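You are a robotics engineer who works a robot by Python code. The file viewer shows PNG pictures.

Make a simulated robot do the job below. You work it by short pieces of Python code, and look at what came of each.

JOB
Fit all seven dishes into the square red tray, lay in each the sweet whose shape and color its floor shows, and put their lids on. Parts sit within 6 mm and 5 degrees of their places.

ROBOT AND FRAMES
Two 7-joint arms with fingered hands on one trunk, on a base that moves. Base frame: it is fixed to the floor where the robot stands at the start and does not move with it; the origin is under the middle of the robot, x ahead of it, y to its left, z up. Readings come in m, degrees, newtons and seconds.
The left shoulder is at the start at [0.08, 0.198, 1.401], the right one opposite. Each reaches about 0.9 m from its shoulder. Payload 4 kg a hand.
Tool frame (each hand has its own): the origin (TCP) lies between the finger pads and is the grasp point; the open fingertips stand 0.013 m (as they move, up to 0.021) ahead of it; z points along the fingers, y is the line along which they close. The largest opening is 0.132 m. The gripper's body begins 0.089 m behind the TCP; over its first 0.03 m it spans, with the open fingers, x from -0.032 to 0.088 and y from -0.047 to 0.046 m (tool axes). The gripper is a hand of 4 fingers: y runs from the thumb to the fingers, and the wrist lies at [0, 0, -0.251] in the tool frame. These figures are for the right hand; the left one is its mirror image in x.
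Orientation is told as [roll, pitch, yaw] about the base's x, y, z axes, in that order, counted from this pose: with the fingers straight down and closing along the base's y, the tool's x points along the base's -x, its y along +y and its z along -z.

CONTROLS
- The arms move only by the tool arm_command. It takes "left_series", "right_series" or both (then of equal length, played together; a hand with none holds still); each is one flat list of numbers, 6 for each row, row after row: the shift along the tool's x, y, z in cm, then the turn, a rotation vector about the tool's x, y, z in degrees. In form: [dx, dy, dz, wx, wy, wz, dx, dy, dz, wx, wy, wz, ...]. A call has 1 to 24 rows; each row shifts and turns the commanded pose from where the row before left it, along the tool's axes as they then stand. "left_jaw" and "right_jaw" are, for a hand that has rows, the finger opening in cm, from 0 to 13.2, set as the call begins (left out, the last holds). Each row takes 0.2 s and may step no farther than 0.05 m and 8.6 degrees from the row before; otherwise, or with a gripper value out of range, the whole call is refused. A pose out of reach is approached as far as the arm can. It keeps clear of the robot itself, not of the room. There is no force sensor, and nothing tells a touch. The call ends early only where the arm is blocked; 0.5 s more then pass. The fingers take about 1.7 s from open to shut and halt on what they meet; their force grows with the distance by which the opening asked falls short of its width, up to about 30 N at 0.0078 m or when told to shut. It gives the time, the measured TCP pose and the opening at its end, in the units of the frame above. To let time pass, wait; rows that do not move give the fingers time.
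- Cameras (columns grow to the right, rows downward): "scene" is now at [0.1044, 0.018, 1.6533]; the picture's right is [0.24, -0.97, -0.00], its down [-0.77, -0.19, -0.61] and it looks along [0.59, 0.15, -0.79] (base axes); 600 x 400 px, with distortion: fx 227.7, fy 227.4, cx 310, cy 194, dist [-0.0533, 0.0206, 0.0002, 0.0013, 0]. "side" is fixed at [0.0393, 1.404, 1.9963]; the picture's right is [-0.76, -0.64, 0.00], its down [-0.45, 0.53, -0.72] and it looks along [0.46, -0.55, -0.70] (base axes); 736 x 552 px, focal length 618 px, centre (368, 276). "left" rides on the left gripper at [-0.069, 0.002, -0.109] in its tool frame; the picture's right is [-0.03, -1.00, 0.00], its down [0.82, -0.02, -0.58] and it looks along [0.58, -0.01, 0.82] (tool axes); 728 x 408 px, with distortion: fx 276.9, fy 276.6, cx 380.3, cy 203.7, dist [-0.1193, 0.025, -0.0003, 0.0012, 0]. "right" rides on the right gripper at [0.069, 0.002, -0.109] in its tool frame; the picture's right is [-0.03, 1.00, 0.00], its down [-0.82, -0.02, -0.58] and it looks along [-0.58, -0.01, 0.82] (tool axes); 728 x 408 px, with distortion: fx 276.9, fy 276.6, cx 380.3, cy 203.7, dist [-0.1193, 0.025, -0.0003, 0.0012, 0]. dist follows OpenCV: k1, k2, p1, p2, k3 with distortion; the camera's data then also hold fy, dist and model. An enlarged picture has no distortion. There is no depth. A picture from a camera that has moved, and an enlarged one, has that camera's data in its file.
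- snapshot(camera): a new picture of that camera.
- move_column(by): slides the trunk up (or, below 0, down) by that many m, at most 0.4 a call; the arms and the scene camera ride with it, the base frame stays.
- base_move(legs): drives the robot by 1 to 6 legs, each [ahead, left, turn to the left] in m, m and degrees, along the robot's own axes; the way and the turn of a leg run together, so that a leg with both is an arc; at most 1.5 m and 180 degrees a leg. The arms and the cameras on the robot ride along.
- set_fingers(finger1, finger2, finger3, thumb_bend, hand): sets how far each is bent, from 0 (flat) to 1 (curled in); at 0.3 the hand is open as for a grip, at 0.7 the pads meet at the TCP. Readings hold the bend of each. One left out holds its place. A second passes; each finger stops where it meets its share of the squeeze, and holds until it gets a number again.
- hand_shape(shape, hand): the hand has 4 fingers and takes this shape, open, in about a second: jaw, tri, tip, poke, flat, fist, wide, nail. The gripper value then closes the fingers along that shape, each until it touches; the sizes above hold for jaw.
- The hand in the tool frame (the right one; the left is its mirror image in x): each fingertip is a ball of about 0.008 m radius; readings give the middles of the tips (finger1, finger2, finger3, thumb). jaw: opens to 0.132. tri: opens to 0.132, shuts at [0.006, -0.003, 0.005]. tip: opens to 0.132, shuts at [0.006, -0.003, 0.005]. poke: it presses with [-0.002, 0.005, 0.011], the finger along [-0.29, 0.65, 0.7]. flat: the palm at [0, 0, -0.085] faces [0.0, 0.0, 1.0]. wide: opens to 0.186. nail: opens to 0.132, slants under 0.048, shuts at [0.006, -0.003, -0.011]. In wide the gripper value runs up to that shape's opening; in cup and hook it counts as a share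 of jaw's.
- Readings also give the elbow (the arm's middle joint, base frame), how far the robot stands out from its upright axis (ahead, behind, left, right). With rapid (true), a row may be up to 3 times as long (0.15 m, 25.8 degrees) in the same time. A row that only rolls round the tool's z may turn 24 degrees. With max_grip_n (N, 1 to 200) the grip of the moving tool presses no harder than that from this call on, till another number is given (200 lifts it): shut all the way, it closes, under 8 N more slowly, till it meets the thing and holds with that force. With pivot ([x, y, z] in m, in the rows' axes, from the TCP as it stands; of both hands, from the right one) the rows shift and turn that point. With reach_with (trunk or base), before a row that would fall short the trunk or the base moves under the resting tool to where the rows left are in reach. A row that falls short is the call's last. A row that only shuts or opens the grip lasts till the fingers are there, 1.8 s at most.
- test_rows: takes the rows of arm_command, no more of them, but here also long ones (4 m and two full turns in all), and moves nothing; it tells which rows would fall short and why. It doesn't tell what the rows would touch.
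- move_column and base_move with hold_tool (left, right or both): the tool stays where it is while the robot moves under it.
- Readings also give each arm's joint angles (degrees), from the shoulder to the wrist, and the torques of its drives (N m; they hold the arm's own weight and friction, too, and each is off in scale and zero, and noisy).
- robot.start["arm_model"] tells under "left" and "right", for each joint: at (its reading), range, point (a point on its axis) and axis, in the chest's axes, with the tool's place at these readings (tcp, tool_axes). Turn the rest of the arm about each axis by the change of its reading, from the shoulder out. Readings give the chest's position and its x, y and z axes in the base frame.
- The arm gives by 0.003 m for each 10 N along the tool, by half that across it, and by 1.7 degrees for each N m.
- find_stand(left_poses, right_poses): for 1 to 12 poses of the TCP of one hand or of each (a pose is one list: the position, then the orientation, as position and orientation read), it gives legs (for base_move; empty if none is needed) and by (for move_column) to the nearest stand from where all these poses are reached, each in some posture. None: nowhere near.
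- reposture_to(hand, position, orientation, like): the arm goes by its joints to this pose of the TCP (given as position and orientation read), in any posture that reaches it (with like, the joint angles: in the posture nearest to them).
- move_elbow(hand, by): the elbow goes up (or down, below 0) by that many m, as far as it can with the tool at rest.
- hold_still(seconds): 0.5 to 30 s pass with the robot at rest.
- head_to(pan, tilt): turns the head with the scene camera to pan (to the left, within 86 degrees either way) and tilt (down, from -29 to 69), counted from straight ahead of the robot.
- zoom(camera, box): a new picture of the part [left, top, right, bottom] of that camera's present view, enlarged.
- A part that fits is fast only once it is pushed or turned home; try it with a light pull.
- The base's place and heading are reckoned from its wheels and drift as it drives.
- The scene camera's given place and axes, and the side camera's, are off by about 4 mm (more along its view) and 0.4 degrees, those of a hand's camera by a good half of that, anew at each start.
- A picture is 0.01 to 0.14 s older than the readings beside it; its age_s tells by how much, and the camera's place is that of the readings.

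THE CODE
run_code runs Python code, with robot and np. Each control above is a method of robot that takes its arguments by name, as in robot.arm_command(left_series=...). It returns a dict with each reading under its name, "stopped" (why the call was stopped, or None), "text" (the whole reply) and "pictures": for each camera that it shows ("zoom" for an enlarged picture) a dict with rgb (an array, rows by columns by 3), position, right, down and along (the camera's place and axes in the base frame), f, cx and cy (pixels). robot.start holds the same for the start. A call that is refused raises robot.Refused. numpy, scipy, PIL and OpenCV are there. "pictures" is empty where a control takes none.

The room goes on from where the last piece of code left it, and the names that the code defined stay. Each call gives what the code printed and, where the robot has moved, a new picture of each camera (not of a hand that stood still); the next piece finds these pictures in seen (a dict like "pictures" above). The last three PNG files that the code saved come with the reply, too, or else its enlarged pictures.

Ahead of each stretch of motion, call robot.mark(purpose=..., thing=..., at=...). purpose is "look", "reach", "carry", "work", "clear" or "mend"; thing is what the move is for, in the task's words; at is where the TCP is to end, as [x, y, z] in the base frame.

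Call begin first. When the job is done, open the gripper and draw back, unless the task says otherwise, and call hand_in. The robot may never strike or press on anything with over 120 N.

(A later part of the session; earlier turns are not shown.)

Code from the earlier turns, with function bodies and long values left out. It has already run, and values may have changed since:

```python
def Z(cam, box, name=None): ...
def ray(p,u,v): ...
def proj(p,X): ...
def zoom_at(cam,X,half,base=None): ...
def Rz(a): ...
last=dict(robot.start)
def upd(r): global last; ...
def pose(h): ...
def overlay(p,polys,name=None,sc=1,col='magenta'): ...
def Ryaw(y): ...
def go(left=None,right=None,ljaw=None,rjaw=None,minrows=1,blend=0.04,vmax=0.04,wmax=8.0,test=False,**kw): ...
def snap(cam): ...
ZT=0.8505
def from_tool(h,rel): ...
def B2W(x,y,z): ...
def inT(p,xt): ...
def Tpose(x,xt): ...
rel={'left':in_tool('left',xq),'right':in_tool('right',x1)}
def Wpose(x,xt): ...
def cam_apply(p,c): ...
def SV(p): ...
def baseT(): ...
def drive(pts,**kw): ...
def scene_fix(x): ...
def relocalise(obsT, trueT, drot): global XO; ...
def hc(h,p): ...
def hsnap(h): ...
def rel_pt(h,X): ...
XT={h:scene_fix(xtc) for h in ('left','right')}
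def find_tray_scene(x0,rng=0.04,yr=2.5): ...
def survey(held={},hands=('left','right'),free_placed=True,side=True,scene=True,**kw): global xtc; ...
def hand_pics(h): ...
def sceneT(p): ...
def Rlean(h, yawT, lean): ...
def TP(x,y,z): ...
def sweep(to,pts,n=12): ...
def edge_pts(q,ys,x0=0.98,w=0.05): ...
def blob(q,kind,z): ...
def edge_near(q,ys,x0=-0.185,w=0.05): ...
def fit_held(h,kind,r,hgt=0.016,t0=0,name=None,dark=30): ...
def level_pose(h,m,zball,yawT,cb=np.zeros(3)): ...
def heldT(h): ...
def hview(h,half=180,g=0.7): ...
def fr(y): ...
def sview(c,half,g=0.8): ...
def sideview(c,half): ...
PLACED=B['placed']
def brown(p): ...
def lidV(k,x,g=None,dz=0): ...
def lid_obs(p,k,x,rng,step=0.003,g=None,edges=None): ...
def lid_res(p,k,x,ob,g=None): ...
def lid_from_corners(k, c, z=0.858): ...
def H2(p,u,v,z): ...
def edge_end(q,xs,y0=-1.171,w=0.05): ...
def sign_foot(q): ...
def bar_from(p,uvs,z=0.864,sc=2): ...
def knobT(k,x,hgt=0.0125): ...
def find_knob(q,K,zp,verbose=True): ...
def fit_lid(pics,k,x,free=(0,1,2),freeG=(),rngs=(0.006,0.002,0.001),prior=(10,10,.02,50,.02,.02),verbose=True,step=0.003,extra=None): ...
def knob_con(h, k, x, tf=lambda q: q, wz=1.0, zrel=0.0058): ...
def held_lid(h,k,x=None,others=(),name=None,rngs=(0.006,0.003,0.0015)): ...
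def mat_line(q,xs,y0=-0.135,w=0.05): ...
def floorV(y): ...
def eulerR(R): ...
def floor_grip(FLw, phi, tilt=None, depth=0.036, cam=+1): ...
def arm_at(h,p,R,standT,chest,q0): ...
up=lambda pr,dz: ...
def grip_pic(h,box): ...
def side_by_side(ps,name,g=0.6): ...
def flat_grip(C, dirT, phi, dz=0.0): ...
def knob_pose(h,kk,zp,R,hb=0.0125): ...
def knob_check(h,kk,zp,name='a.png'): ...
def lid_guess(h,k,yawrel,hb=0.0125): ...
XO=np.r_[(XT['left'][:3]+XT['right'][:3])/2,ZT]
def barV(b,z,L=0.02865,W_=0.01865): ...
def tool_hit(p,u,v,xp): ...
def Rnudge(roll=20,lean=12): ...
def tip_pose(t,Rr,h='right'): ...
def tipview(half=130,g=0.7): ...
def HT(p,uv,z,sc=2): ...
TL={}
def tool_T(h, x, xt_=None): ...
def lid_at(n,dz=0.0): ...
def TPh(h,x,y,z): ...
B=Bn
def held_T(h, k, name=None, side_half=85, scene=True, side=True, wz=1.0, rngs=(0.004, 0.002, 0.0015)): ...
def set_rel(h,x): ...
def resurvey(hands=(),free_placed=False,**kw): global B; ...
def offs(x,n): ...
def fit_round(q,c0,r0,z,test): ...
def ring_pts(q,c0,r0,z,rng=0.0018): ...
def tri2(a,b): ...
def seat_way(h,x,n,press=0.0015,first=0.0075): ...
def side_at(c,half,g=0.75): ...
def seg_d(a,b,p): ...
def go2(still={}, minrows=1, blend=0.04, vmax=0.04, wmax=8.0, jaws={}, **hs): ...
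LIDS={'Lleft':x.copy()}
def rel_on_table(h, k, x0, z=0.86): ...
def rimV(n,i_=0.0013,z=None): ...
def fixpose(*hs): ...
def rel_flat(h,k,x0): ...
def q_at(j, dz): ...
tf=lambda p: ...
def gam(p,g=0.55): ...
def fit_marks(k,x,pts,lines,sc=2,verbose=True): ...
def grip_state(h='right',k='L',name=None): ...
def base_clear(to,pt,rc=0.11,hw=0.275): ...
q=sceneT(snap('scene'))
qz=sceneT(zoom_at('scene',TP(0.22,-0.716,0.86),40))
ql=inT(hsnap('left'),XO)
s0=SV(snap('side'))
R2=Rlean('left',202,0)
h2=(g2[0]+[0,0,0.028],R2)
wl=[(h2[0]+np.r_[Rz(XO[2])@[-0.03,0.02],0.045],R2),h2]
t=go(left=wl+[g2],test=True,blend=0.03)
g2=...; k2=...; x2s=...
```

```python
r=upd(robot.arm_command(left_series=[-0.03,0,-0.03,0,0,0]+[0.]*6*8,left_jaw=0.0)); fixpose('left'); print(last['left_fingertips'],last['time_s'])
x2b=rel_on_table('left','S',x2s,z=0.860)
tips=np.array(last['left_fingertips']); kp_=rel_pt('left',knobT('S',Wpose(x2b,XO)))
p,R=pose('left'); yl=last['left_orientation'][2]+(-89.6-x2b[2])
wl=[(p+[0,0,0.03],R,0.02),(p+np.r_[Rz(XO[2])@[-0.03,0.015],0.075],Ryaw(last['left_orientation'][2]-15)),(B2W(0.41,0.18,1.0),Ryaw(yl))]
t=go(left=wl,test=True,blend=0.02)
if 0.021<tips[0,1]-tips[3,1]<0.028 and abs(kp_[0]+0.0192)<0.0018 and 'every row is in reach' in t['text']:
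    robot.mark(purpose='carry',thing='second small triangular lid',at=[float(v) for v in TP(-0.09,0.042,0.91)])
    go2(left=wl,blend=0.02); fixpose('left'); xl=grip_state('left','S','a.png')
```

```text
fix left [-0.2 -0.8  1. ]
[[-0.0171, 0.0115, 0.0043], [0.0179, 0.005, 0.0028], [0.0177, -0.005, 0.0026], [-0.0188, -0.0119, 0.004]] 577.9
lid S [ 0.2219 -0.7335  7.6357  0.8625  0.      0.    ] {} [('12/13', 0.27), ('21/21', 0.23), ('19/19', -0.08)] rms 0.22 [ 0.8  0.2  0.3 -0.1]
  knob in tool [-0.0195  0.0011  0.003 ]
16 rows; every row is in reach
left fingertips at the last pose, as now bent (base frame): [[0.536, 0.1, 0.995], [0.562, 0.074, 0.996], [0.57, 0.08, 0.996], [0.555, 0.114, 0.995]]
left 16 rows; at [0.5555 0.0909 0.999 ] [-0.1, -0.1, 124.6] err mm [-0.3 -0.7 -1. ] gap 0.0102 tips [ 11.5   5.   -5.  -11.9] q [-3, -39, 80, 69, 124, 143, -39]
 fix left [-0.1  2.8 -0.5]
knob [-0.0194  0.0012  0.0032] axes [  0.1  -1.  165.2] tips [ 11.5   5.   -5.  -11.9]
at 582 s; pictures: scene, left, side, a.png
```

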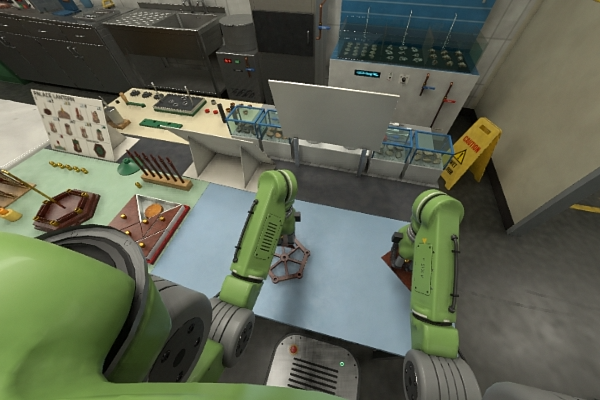

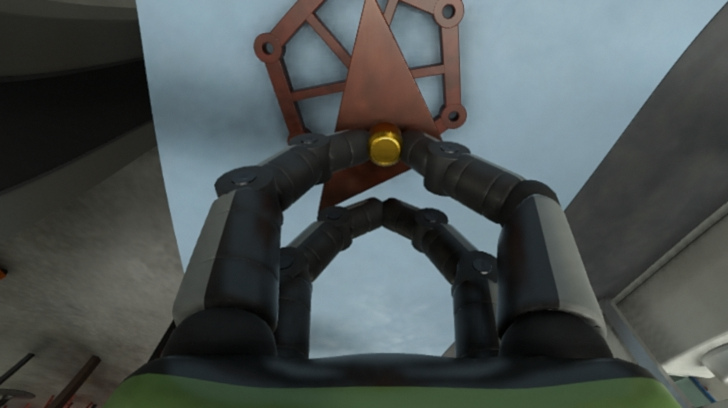

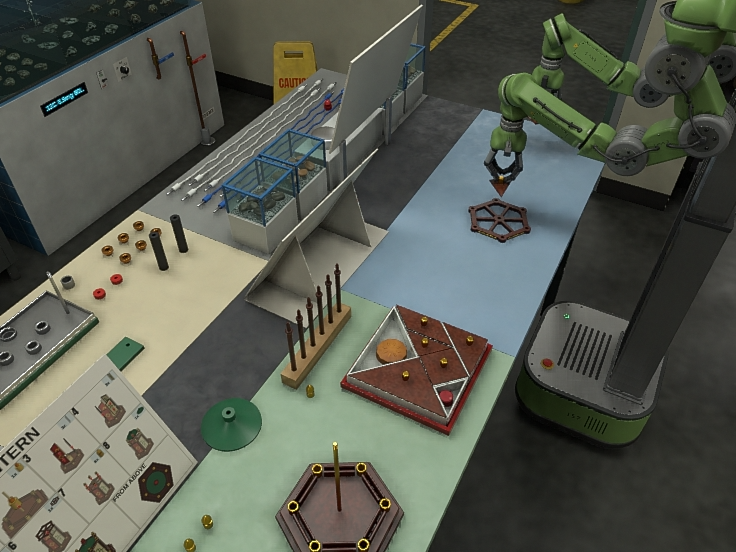

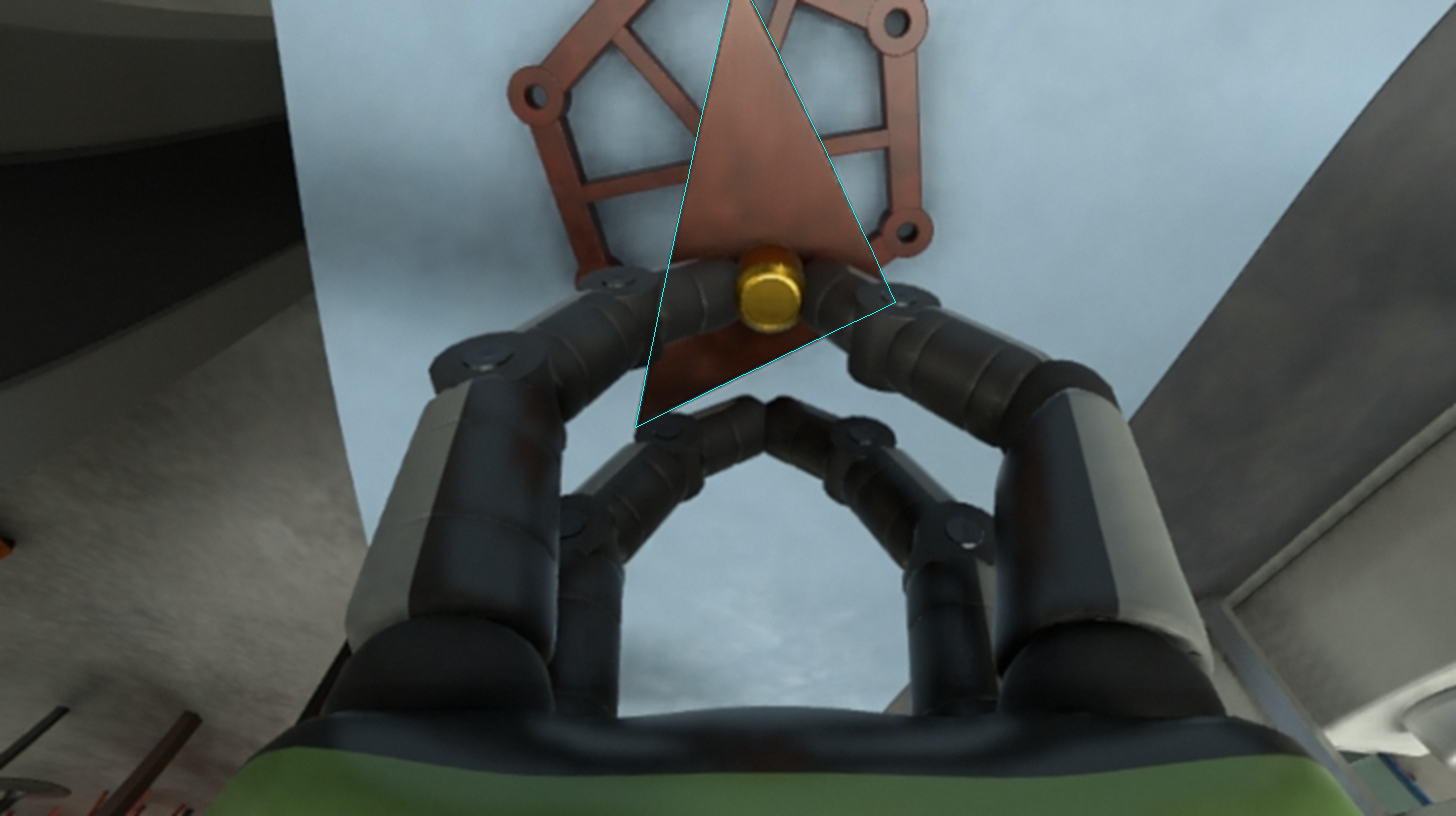

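```python
relocalise(k2[:2],(0.2205,-0.7165),0.0)
drive([(-0.435,-0.04,0)]); fixpose('left','right')
xr=grip_state('right','L'); xl=grip_state('left','S')
PL_ALL=dict(PLACED)
snap('scene'); p=zoom_at('scene',np.r_[XO[:2],0.88],65)
xtc=find_tray_scene(XO); print(xtc,XO)
q=inT(zoom_at('scene',Wpose(np.r_[0,0,0,0.89,0,0],xtc)[[0,1,3]],62),xtc)
overlay(q,[rimV(n) for n in ('Lfar','Sb')]+[lidV(PLACED[n][0],lid_at(n,0.0006)) for n in LIDS],'a.png',sc=2,col='cyan')
```

```text
XO [ 0.3213  0.6549 19.6252  0.8505] base [-0.377 -0.791  0.361]
legs [[-0.055, 0.752, -0.361]]
at T [-0.437 -0.056  0.423] t 586.1 [0.473, 0.275, 0.275, 0.275]
 fix left [ 0.8  0.4 -0.6]
 fix right [-1.2  0.7  0.5]
knob [ 0.0178 -0.0008  0.003 ] axes [  0.9   0.  -90. ] tips [ 12.    5.5  -3.3 -11.6]
knob [-0.0194  0.0011  0.0035] axes [  0.2  -1.1 165.1] tips [ 13.6   5.   -5.  -12.7]
reg [ 0.3146  0.644  20.1124  0.8555] {'edge': (43, 87), 'ring': (2, 6), 'Lfar': (116, 117), 'M': (0, 0), 'Q': (0, 9), 'Si': (0, 2), 'Lleft': (0, 1), 'P': (0, 6), 'Sb': (56, 56)}
[ 0.3146  0.644  20.1124  0.8555] [ 0.3213  0.6549 19.6252  0.8505]
at 586 s; pictures: scene, right, left, side, a.png
```

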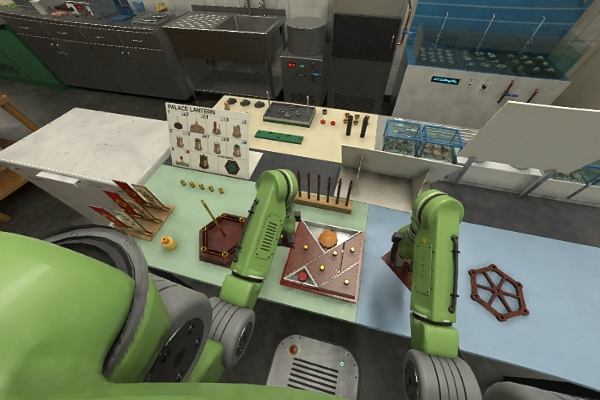

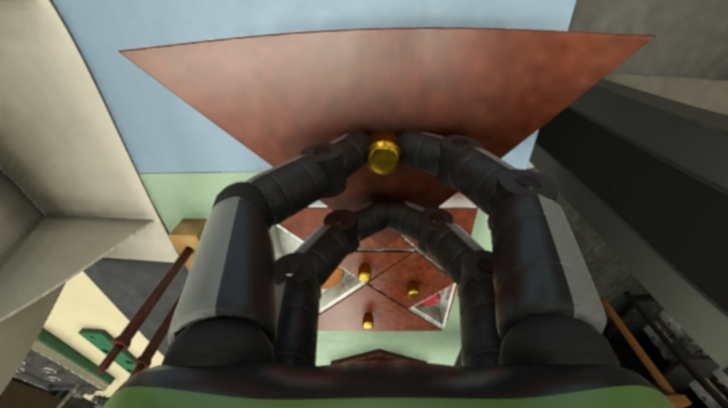

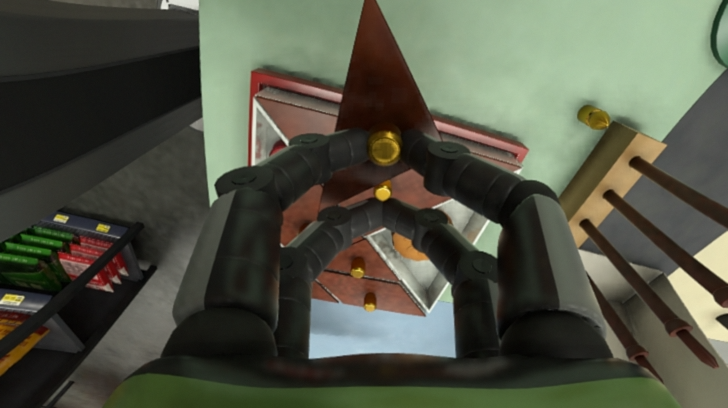

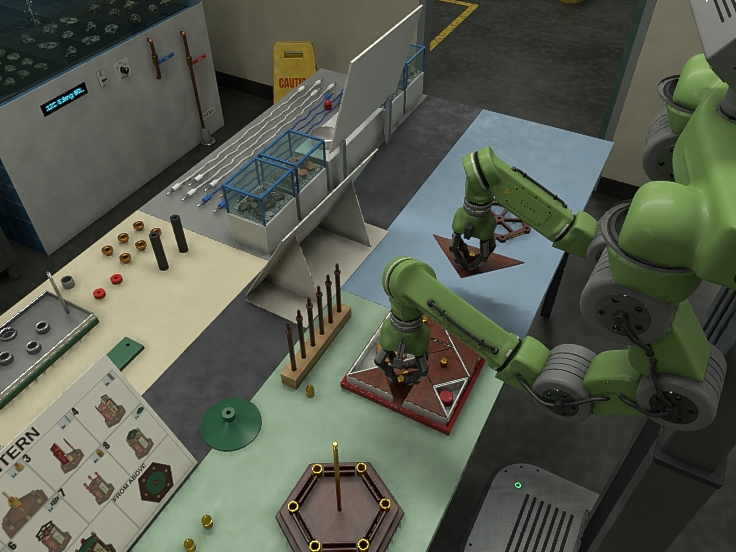

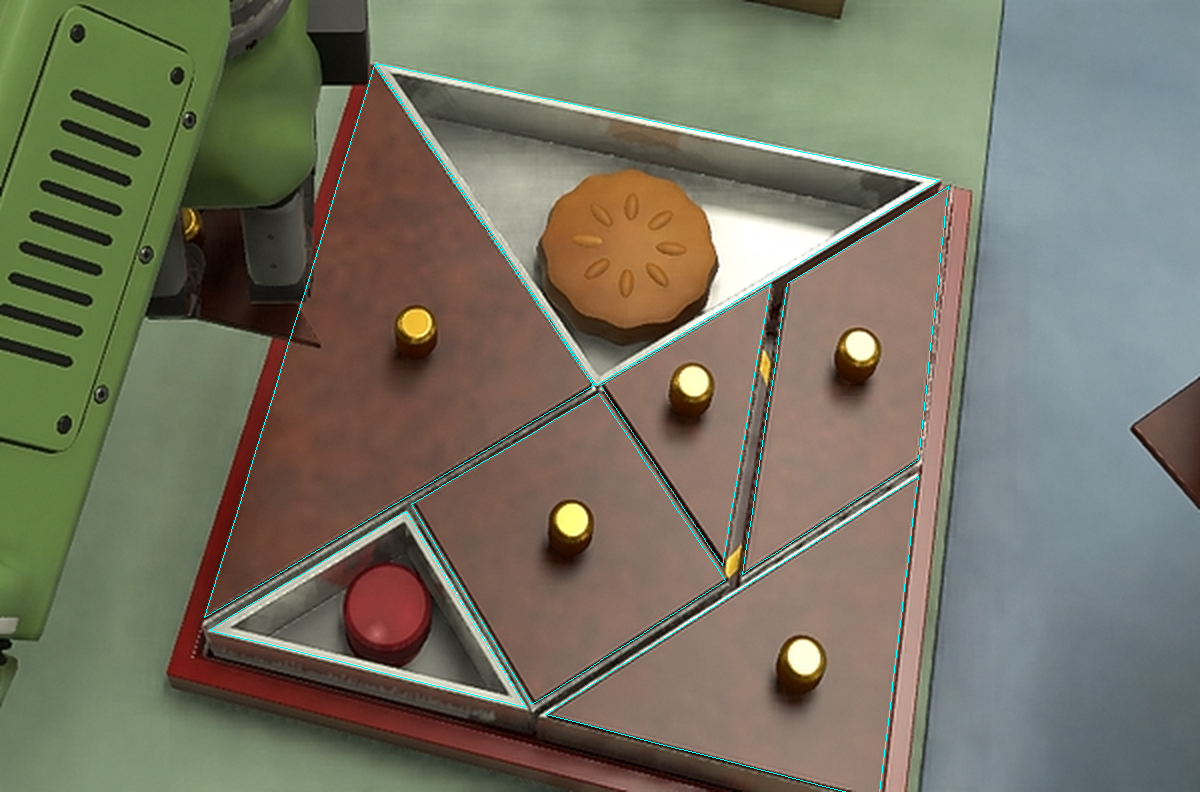

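```python
xs_=scene_fix(xtc); XO=np.r_[xs_[:2],xs_[2]+0.08,ZT]; print(XO,baseT())
XT['left']=np.r_[XO[:3],0.8533]; XT['right']=np.r_[XO[:3],0.8521]
OPEN=['Lfar','Sb']
def resurvey2(hands=(),verbose=True,**kw):
    global B,PLACED
    keep=PLACED; PLACED={n:keep[n] for n in OPEN}
    try:
        old=dict(B['cams']); B=survey(hands=hands,free_placed=False,verbose=verbose,**kw); B['cams']={**old,**B['cams']}
    finally: PLACED=keep
resurvey2(('left','right')); print(XT)
allV=lambda:[rimV(n) for n in OPEN]+[lidV(PLACED[n][0],lid_at(n,0.0006)) for n in LIDS]
for h,n in (('left','a.png'),('right','b.png')): overlay(gam(cam_apply(inT(hc(h,Z(h,[200,60,600,284] if h=='left' else [230,170,530,338])),XT[h]),B['cams'][h]),0.7),allV(),n,sc=2,col='cyan')
hl=tool_T('left',lid_at('Sb',0.016)); print(hl[0],eulerR(hl[1]))
wl=[(hl[0]+np.r_[Rz(XO[2])@[0.003,0.008],0.035],hl[1]),hl+(0.012,)]
t=go(left=wl+[(hl[0]-[0,0,0.018],hl[1])],test=True,blend=0.02)
```

```text
[ 0.3086  0.6503 20.1924  0.8505] [-0.4241 -0.0513 -0.1447]
  side [-0.27 -0.6   2.15  0.08  0.02  0.02] edge 54/54, Lfar 69/70, Sb 56/56
  scene [-3.61 -3.33 -6.34  0.27 -0.39  0.03] edge 93/94, ring 1/4, Lfar 112/115, Sb 56/56
  left [-0.13 -0.29 -0.41 -0.01  0.01  0.08] edge 33/33, Lfar 75/75, Sb 29/30
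  right [-1.49 -2.72  0.36  0.17 -0.33 -0.09] edge 24/24, Lfar 29/41, Sb 52/52
  Lfar off mm/deg [0.45 2.17 0.16]
  Sb off mm/deg [ 0.86 -1.21  0.4 ]
{'left': array([ 0.3121,  0.6516, 20.2881,  0.8525]), 'right': array([ 0.3124,  0.6508, 20.2009,  0.8527])}
[0.2154 0.6593 0.9265] [-0.05009765602912058, -1.1383712794117051, 125.59649692054131]
9 rows; every row is in reach
left fingertips at the last pose, as now bent (base frame): [[0.193, 0.666, 0.904], [0.221, 0.641, 0.905], [0.229, 0.647, 0.905], [0.213, 0.681, 0.905]]
at 586 s; pictures: scene, side, a.png, b.png
```

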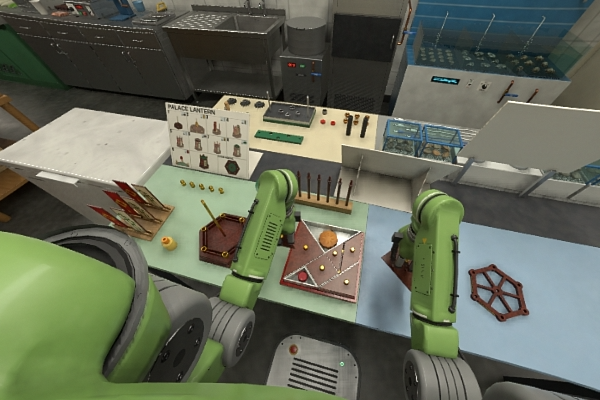

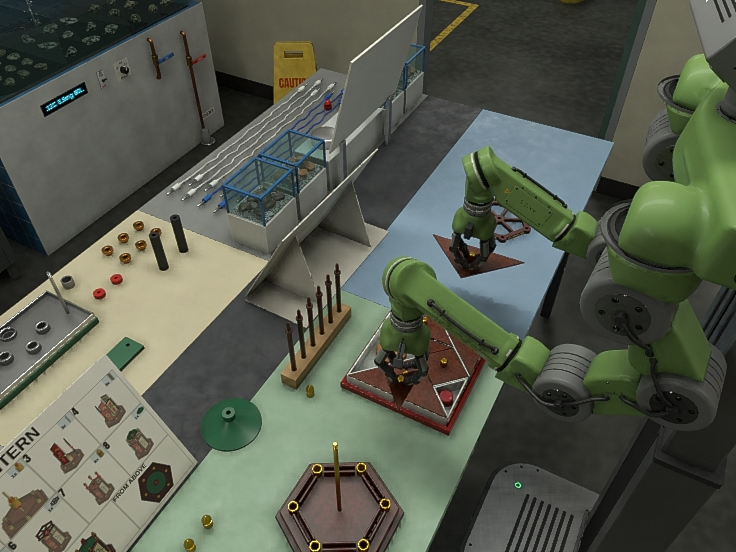

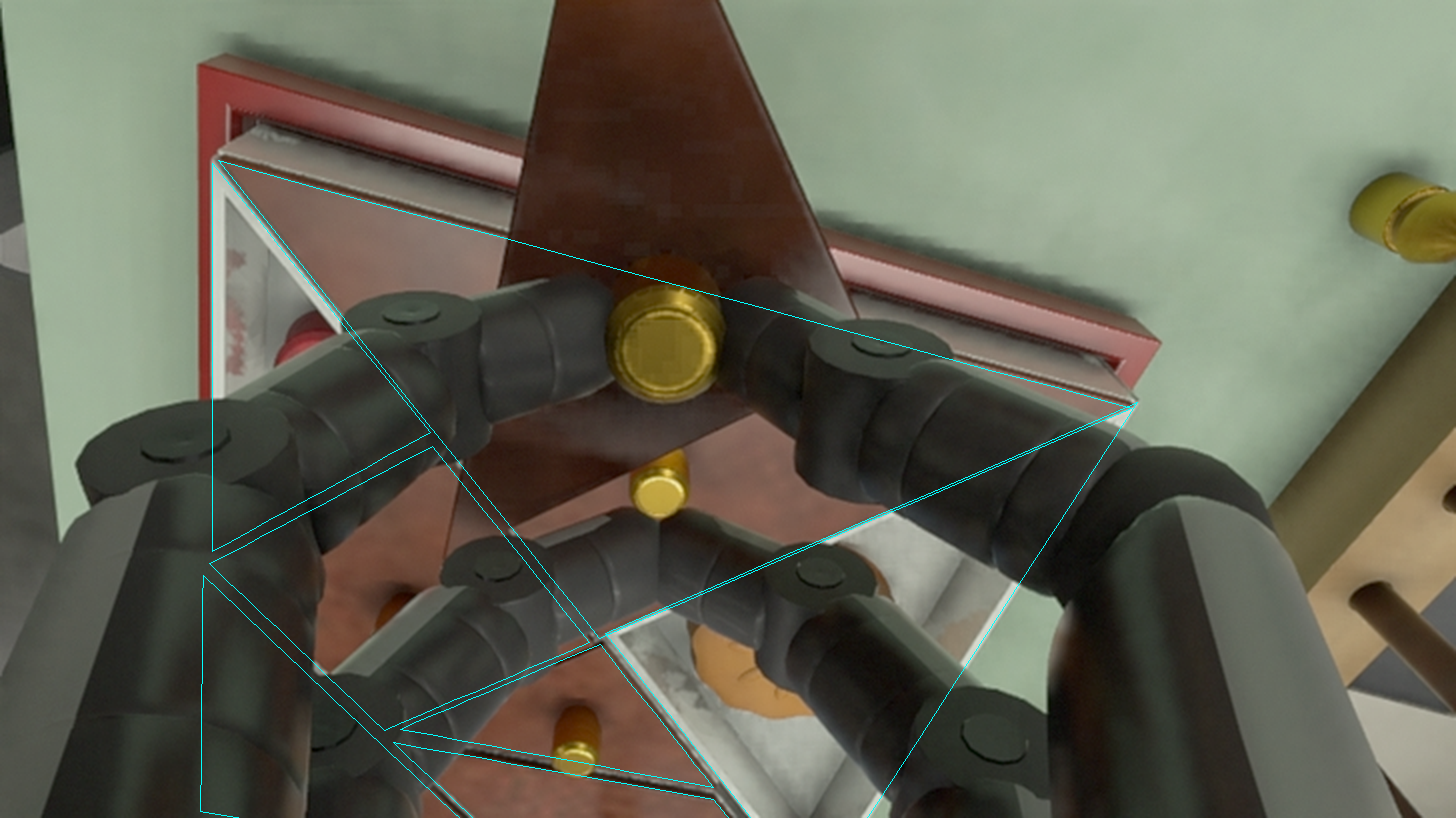

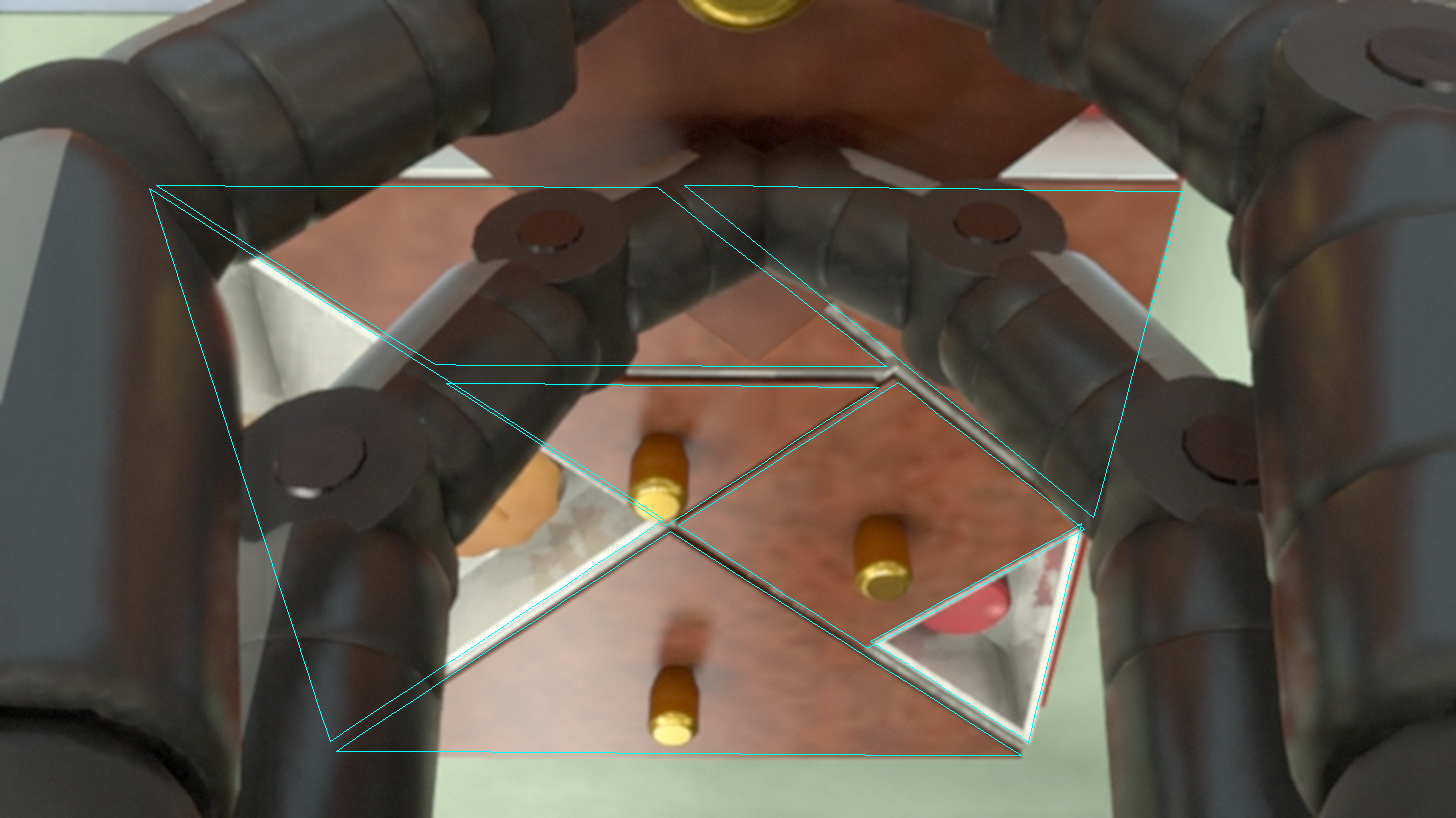

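```python
robot.mark(purpose='carry',thing='second small triangular lid',at=[float(v) for v in hl[0]])
go2(left=wl,blend=0.02); fixpose('left')
CL0=B['cams']['left'].copy(); XL0=XT['left'].copy()
xe=Tpose(from_tool('left',rel['left']),XT['left']); xe[[0,1,3]]+=CL0[:3]; print('by the arm',offs(xe,'Sb'))
resurvey2(('left',))
x,oth,pics=held_T('left','S',wz=0.1,side_half=45); print('off',offs(x,'Sb'))
for p,n in zip([sview((-0.1,0.05),30,0.7),hview('left',240),side_at((-0.1,0.06,0.9),36)],['a.png','b.png','c.png']): overlay(p,[lidV('S',x)]+allV(),n,sc=2,col='cyan')
```

```text
left 8 rows; at [0.2148 0.6604 0.9272] [-0.3, -1.0, 125.6] err mm [-0.6  1.1  0.7] gap 0.0105 tips [ 13.6   5.   -5.  -12.7] q [-23, -42, 62, 85, 130, 133, -11]
 fix left [ 0.1 -0.2  0.7]
by the arm [ 0.01  1.01 -0.   17.3   0.28 -0.07]
  side [-1.32  2.77  1.87 -0.02 -0.04 -0.03] edge 50/50, Lfar 126/126, Sb 16/17
  scene [-2.24 -5.25 -4.28  0.34 -0.25  0.03] edge 54/54, ring 1/4, Lfar 55/57, Sb 4/6
  left [ 0.09 -0.88  0.85 -0.1  -0.02  0.  ] edge 32/33, Lfar 17/17, Sb 1/1
  Lfar off mm/deg [0.46 2.17 0.15]
  Sb off mm/deg [ 0.84 -1.21  0.41]
lid S [ -0.1177   0.0541 -89.7141   0.9076   1.7758  -0.955 ] {} [('11/12', 0.01), ('1/1', 0.31), ('11/13', -0.01)] rms 0.19 [-0.  -0.  -0.  -0.3]
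  expected [ -0.1176   0.0542 -89.6679   0.9078   0.277   -0.0694]
    [(3, 0.19)]
    [(1, 0.51), (1, 0.32)]
off [ 1.42 -4.7  -0.12 15.21  1.78 -0.96]
at 588 s; pictures: scene, left, side, a.png, b.png, c.png
```

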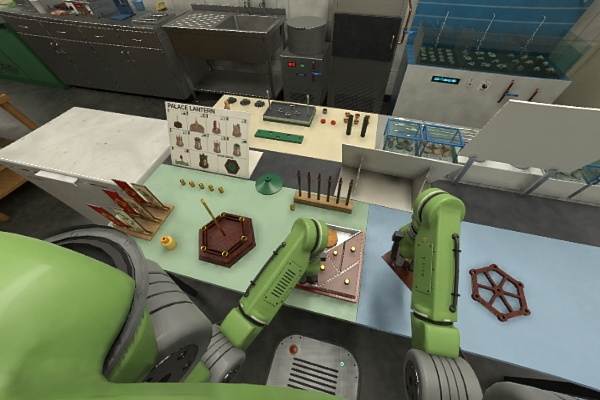

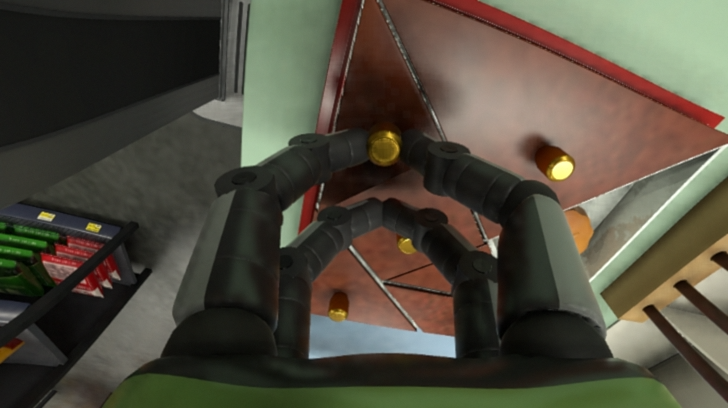

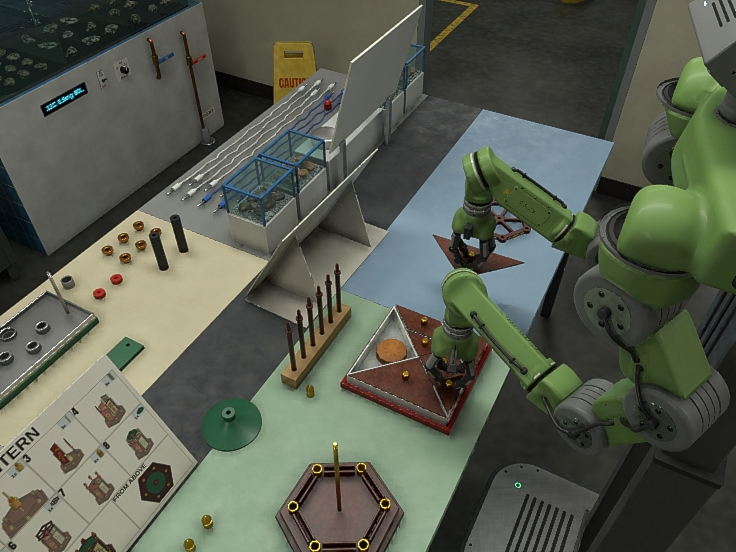

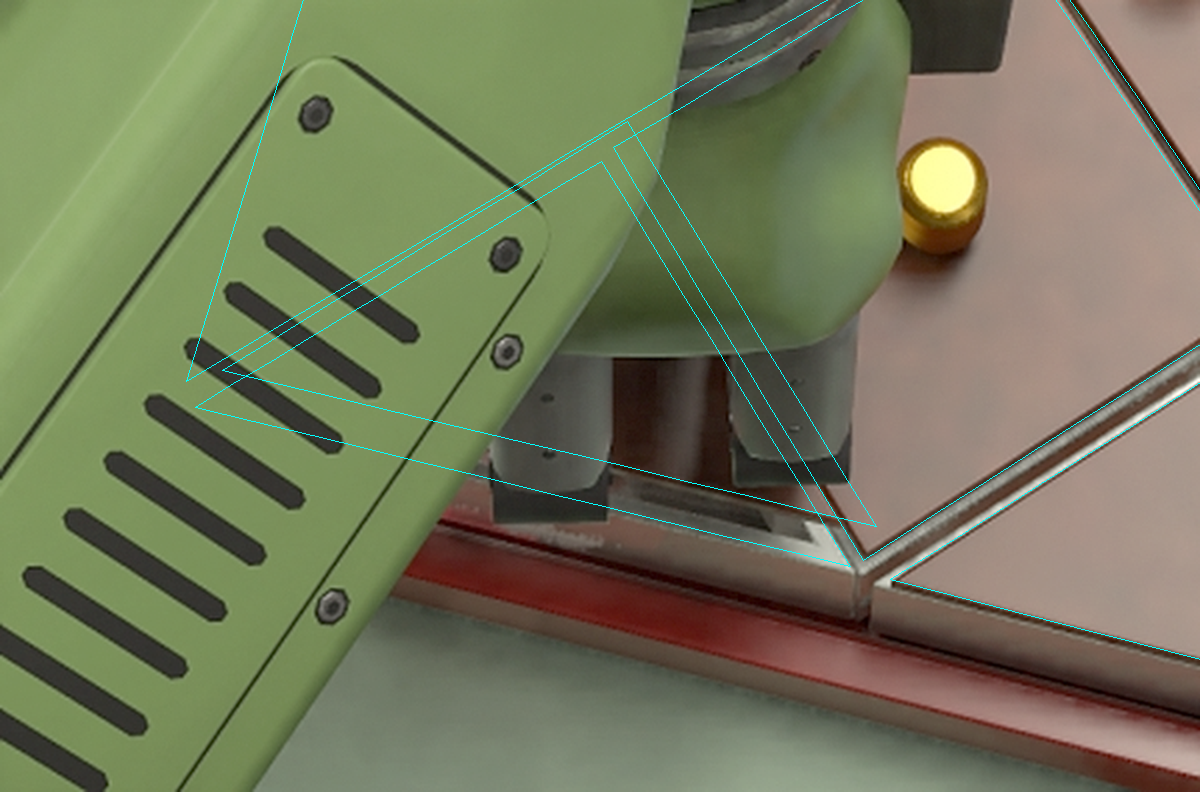

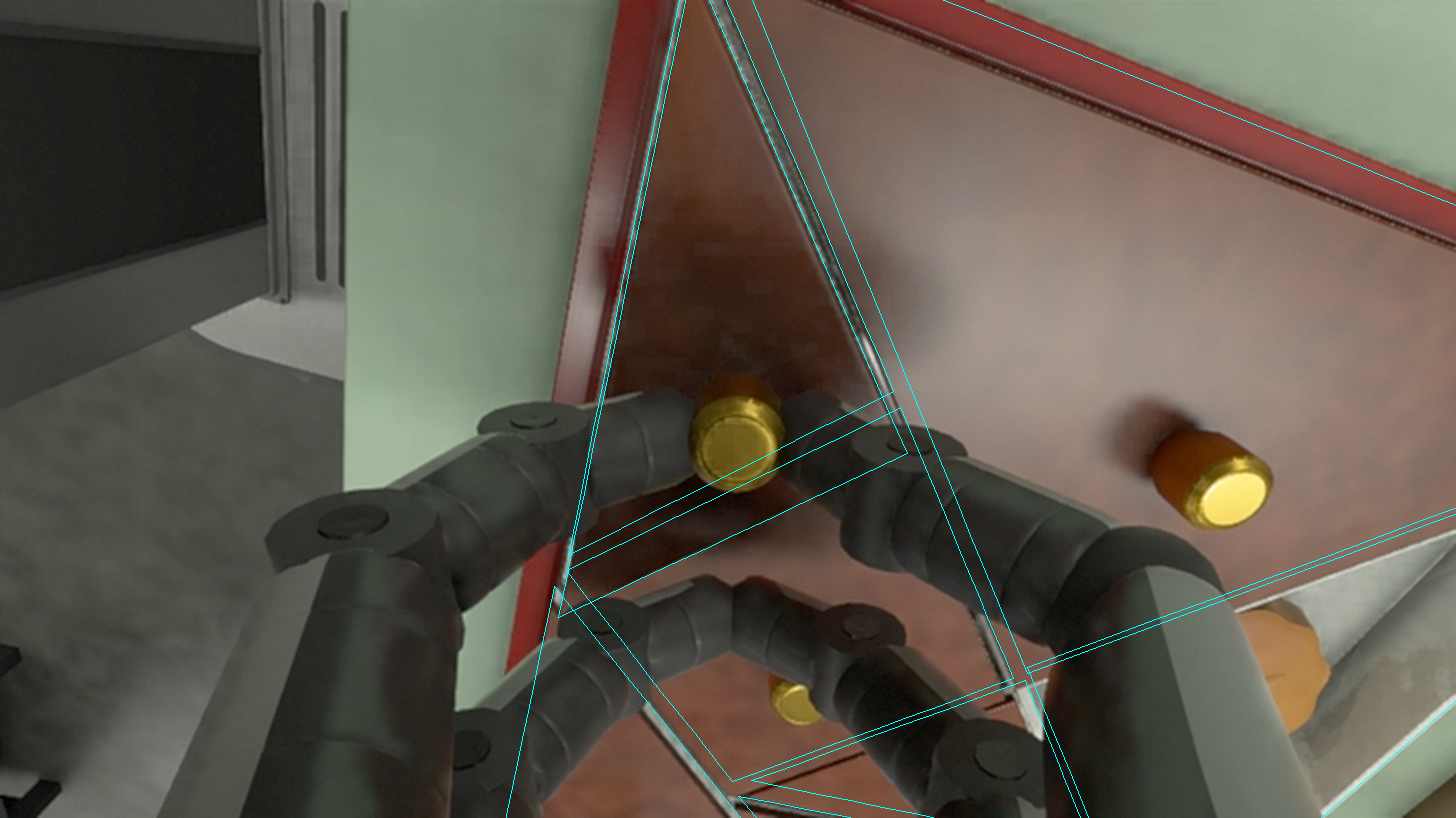

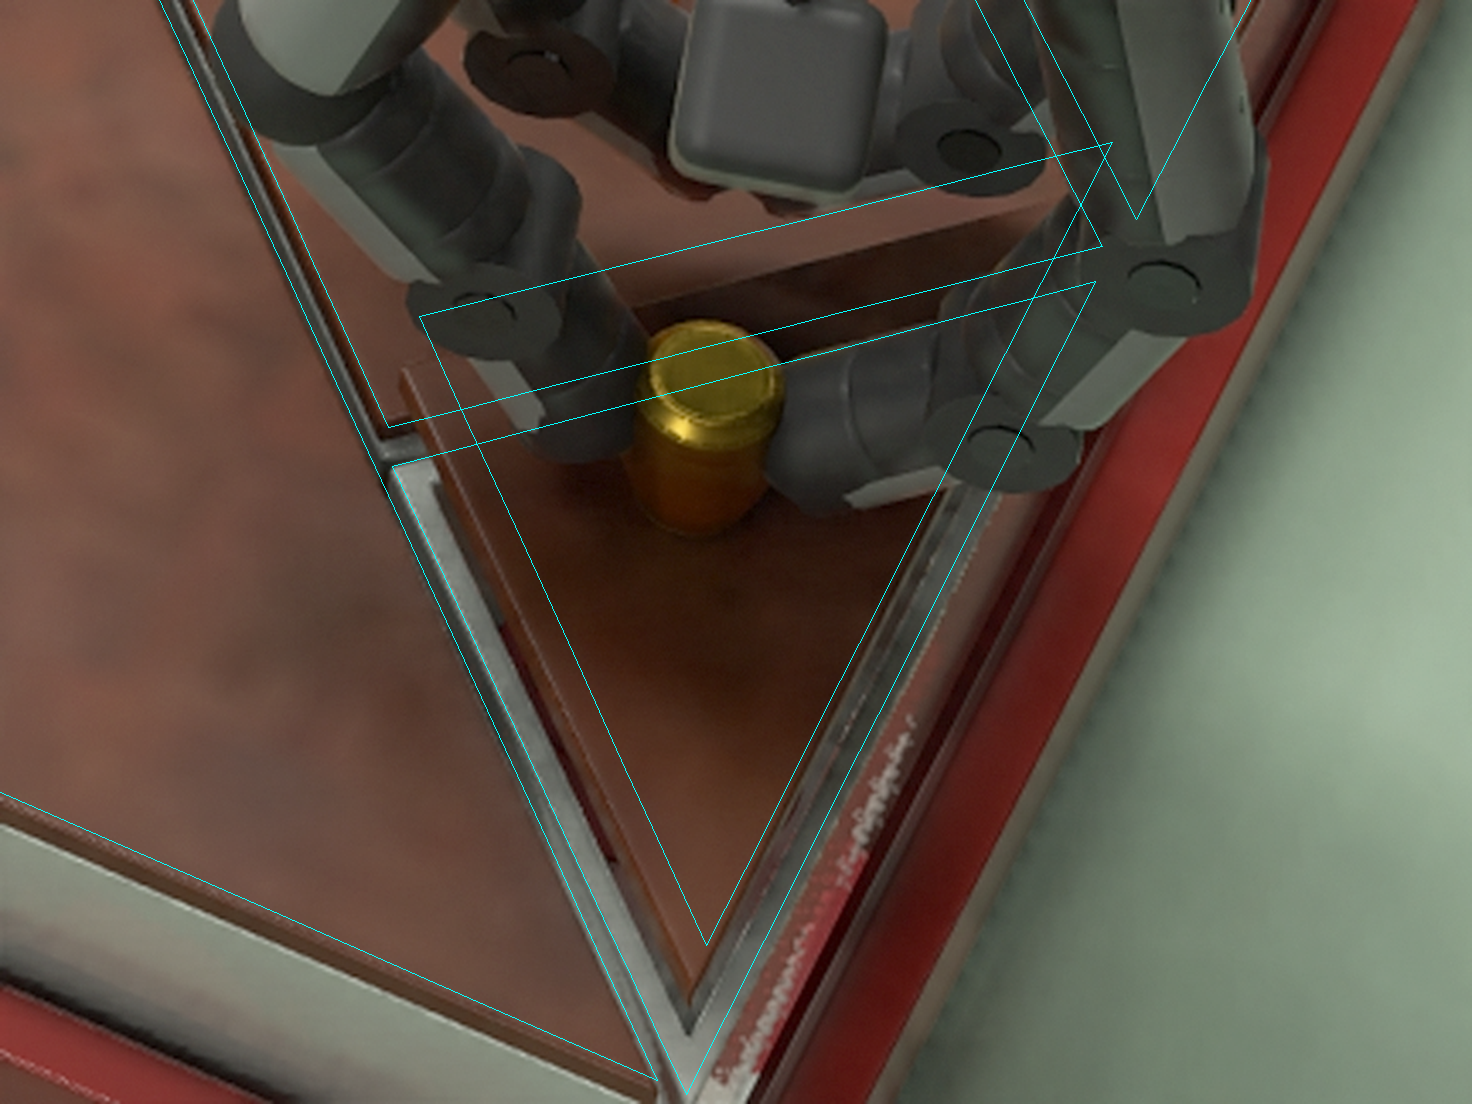

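```python
XT['left']=XL0.copy(); B['cams']['left']=CL0.copy()
pc=side_at((-0.1,0.06,0.9),36); pb=sview((-0.1,0.05),30,0.7)
for nm,uv,i in (('apex',(405,368),2),('tip',(693,985),0)):
    V=lidV('S',xe); j=int(np.argmin(np.linalg.norm(proj(pc,V)*2-uv,axis=1))); print(nm,((HT(pc,[uv],V[j,2])[0]-V[j,:2])*1e3).round(1))
for p,n in zip([pb,hview('left',240),pc],['a.png','b.png','c.png']): overlay(p,[lidV('S',xe)]+allV(),n,sc=2,col='cyan')
```

```text
apex [-0.   1.3]
tip [0.4 1.1]
at 588 s; pictures: a.png, b.png, c.png
```

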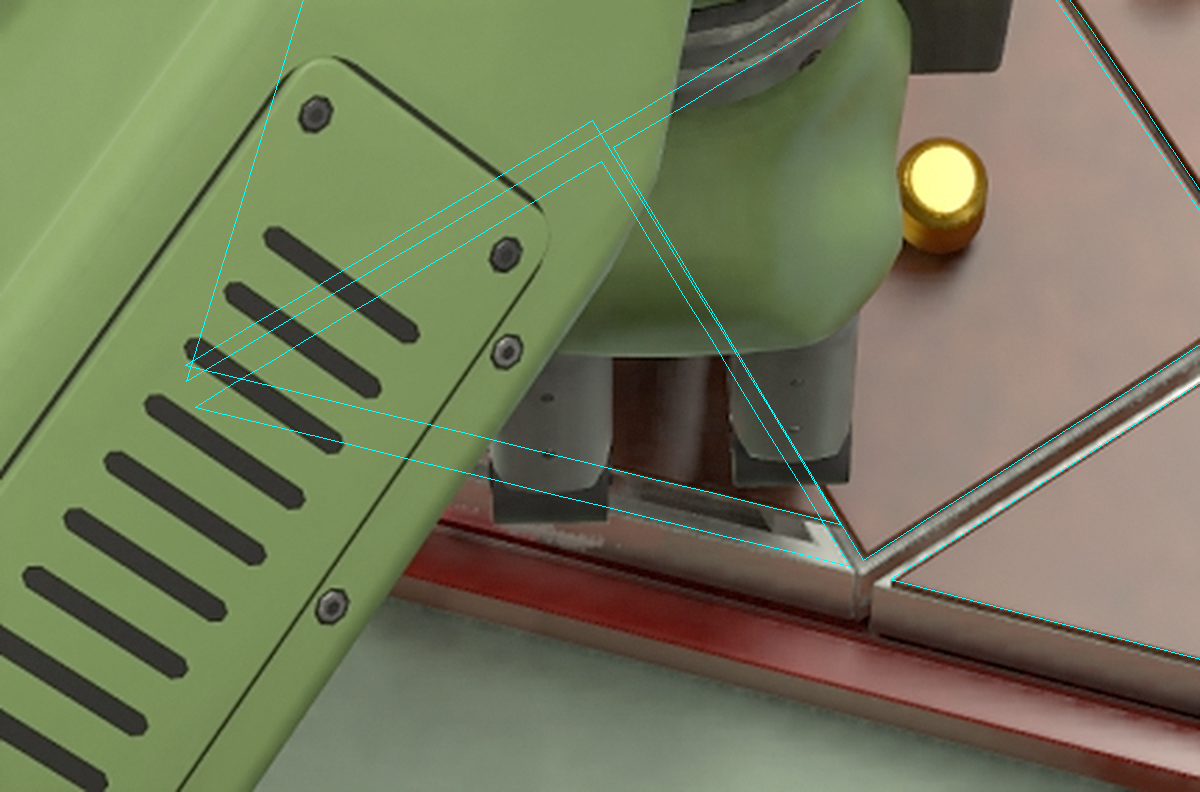

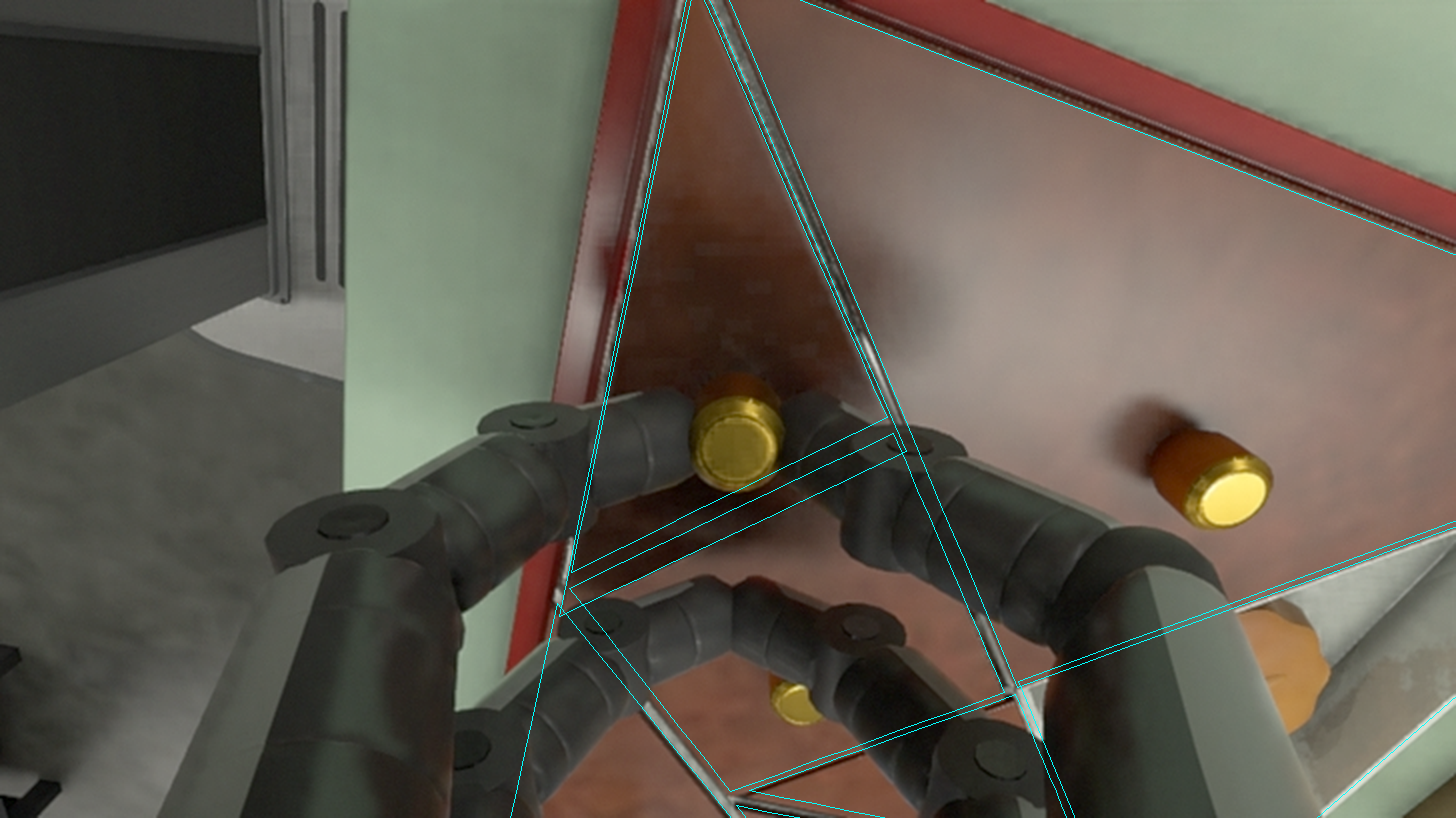

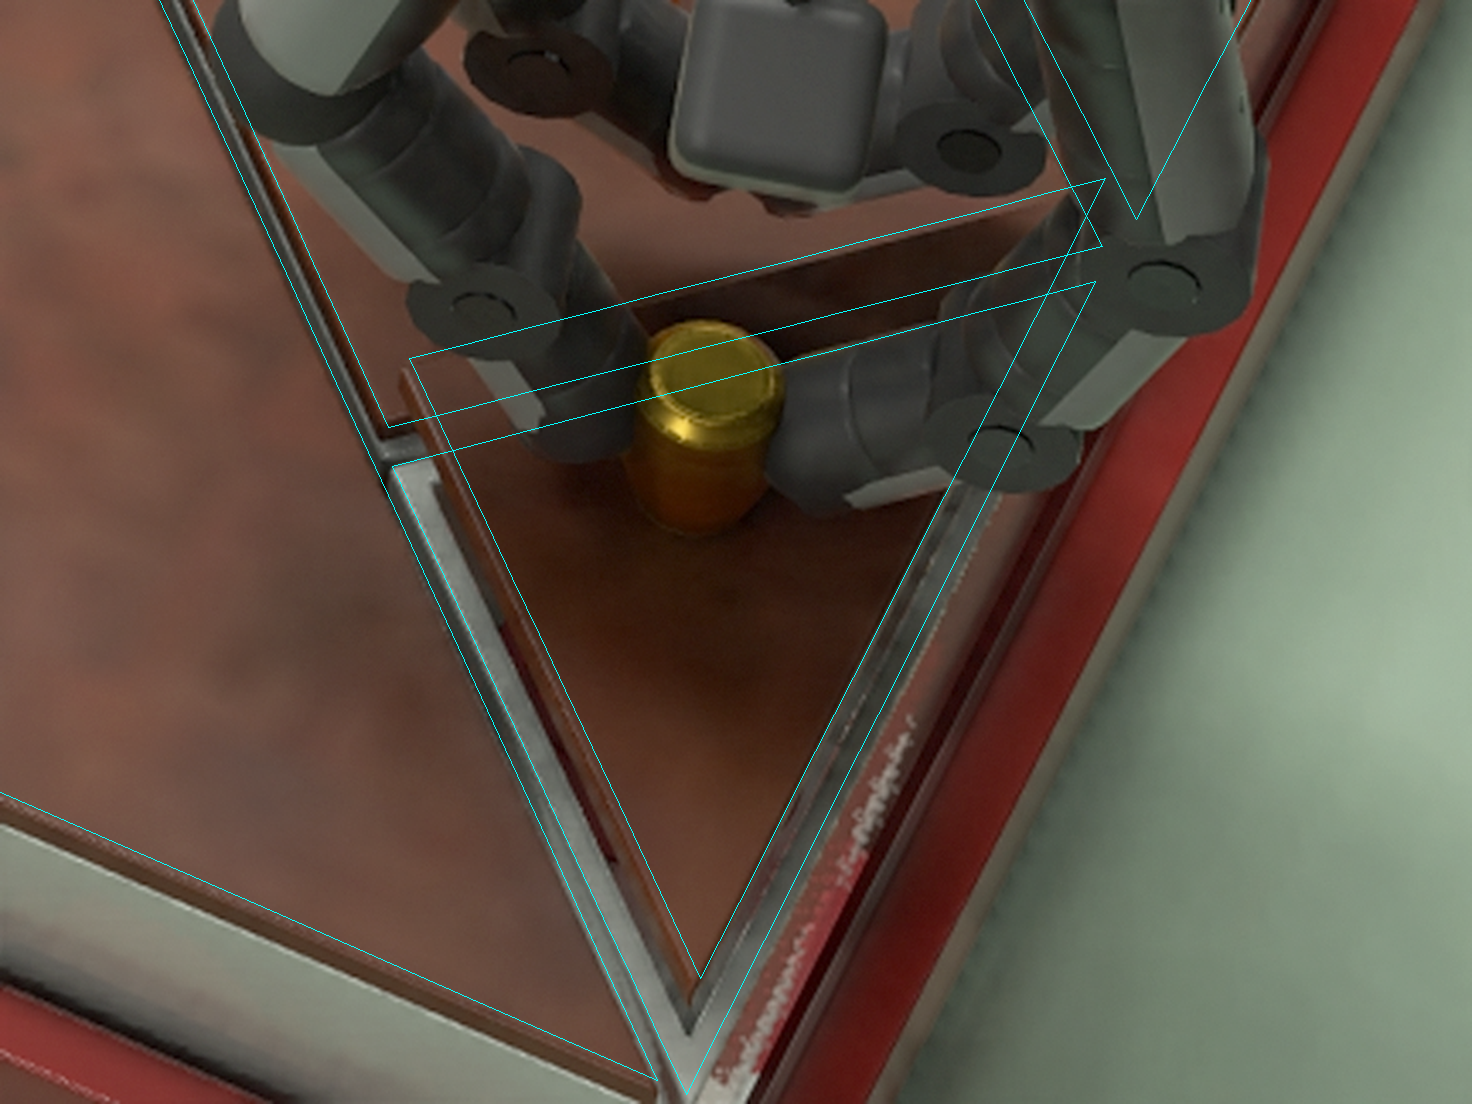

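```python
x=xe.copy(); x[0]+=0.0003; x[1]+=0.0009; x[4]=x[5]=0; x[3]-=0.0003
set_rel('left',x); wl=seat_way('left',x,'Sb',press=0.001,first=0.009); print([(w[0]-pose('left')[0]).round(4) for w in wl])
tq0=np.array(last['left_joint torques'])
robot.mark(purpose='carry',thing='second small triangular lid',at=[float(v) for v in wl[-1][0]])
go2(left=wl,blend=0.002)
print('torque change',(np.array(last['left_joint torques'])-tq0).round(1)); fixpose('left')
snap('scene')
for p,n in zip([sview((-0.1,0.05),30,0.7),hview('left',240),side_at((-0.1,0.06,0.9),36)],['a.png','b.png','c.png']): overlay(p,[lidV('S',lid_at('Sb',0.0006))] if n!='b.png' else [],n,sc=2,col='cyan')
```

```text
[array([ 0.0004, -0.0019, -0.008 ]), array([ 0.0004, -0.0019, -0.018 ])]
left 7 rows; at [0.2143 0.6582 0.9111] [-0.3, -1.1, 125.7] err mm [-1.  -0.2  1.2] gap 0.0105 tips [ 13.6   5.   -5.  -11.6] q [-24, -40, 58, 85, 132, 130, -8]
torque change [-0.  -1.3 -1.9 -1.9  0.1  0.2 -0.1]
 fix left [ 1.8  1.2 -0.4]
at 590 s; pictures: scene, left, side, a.png, b.png, c.png
```

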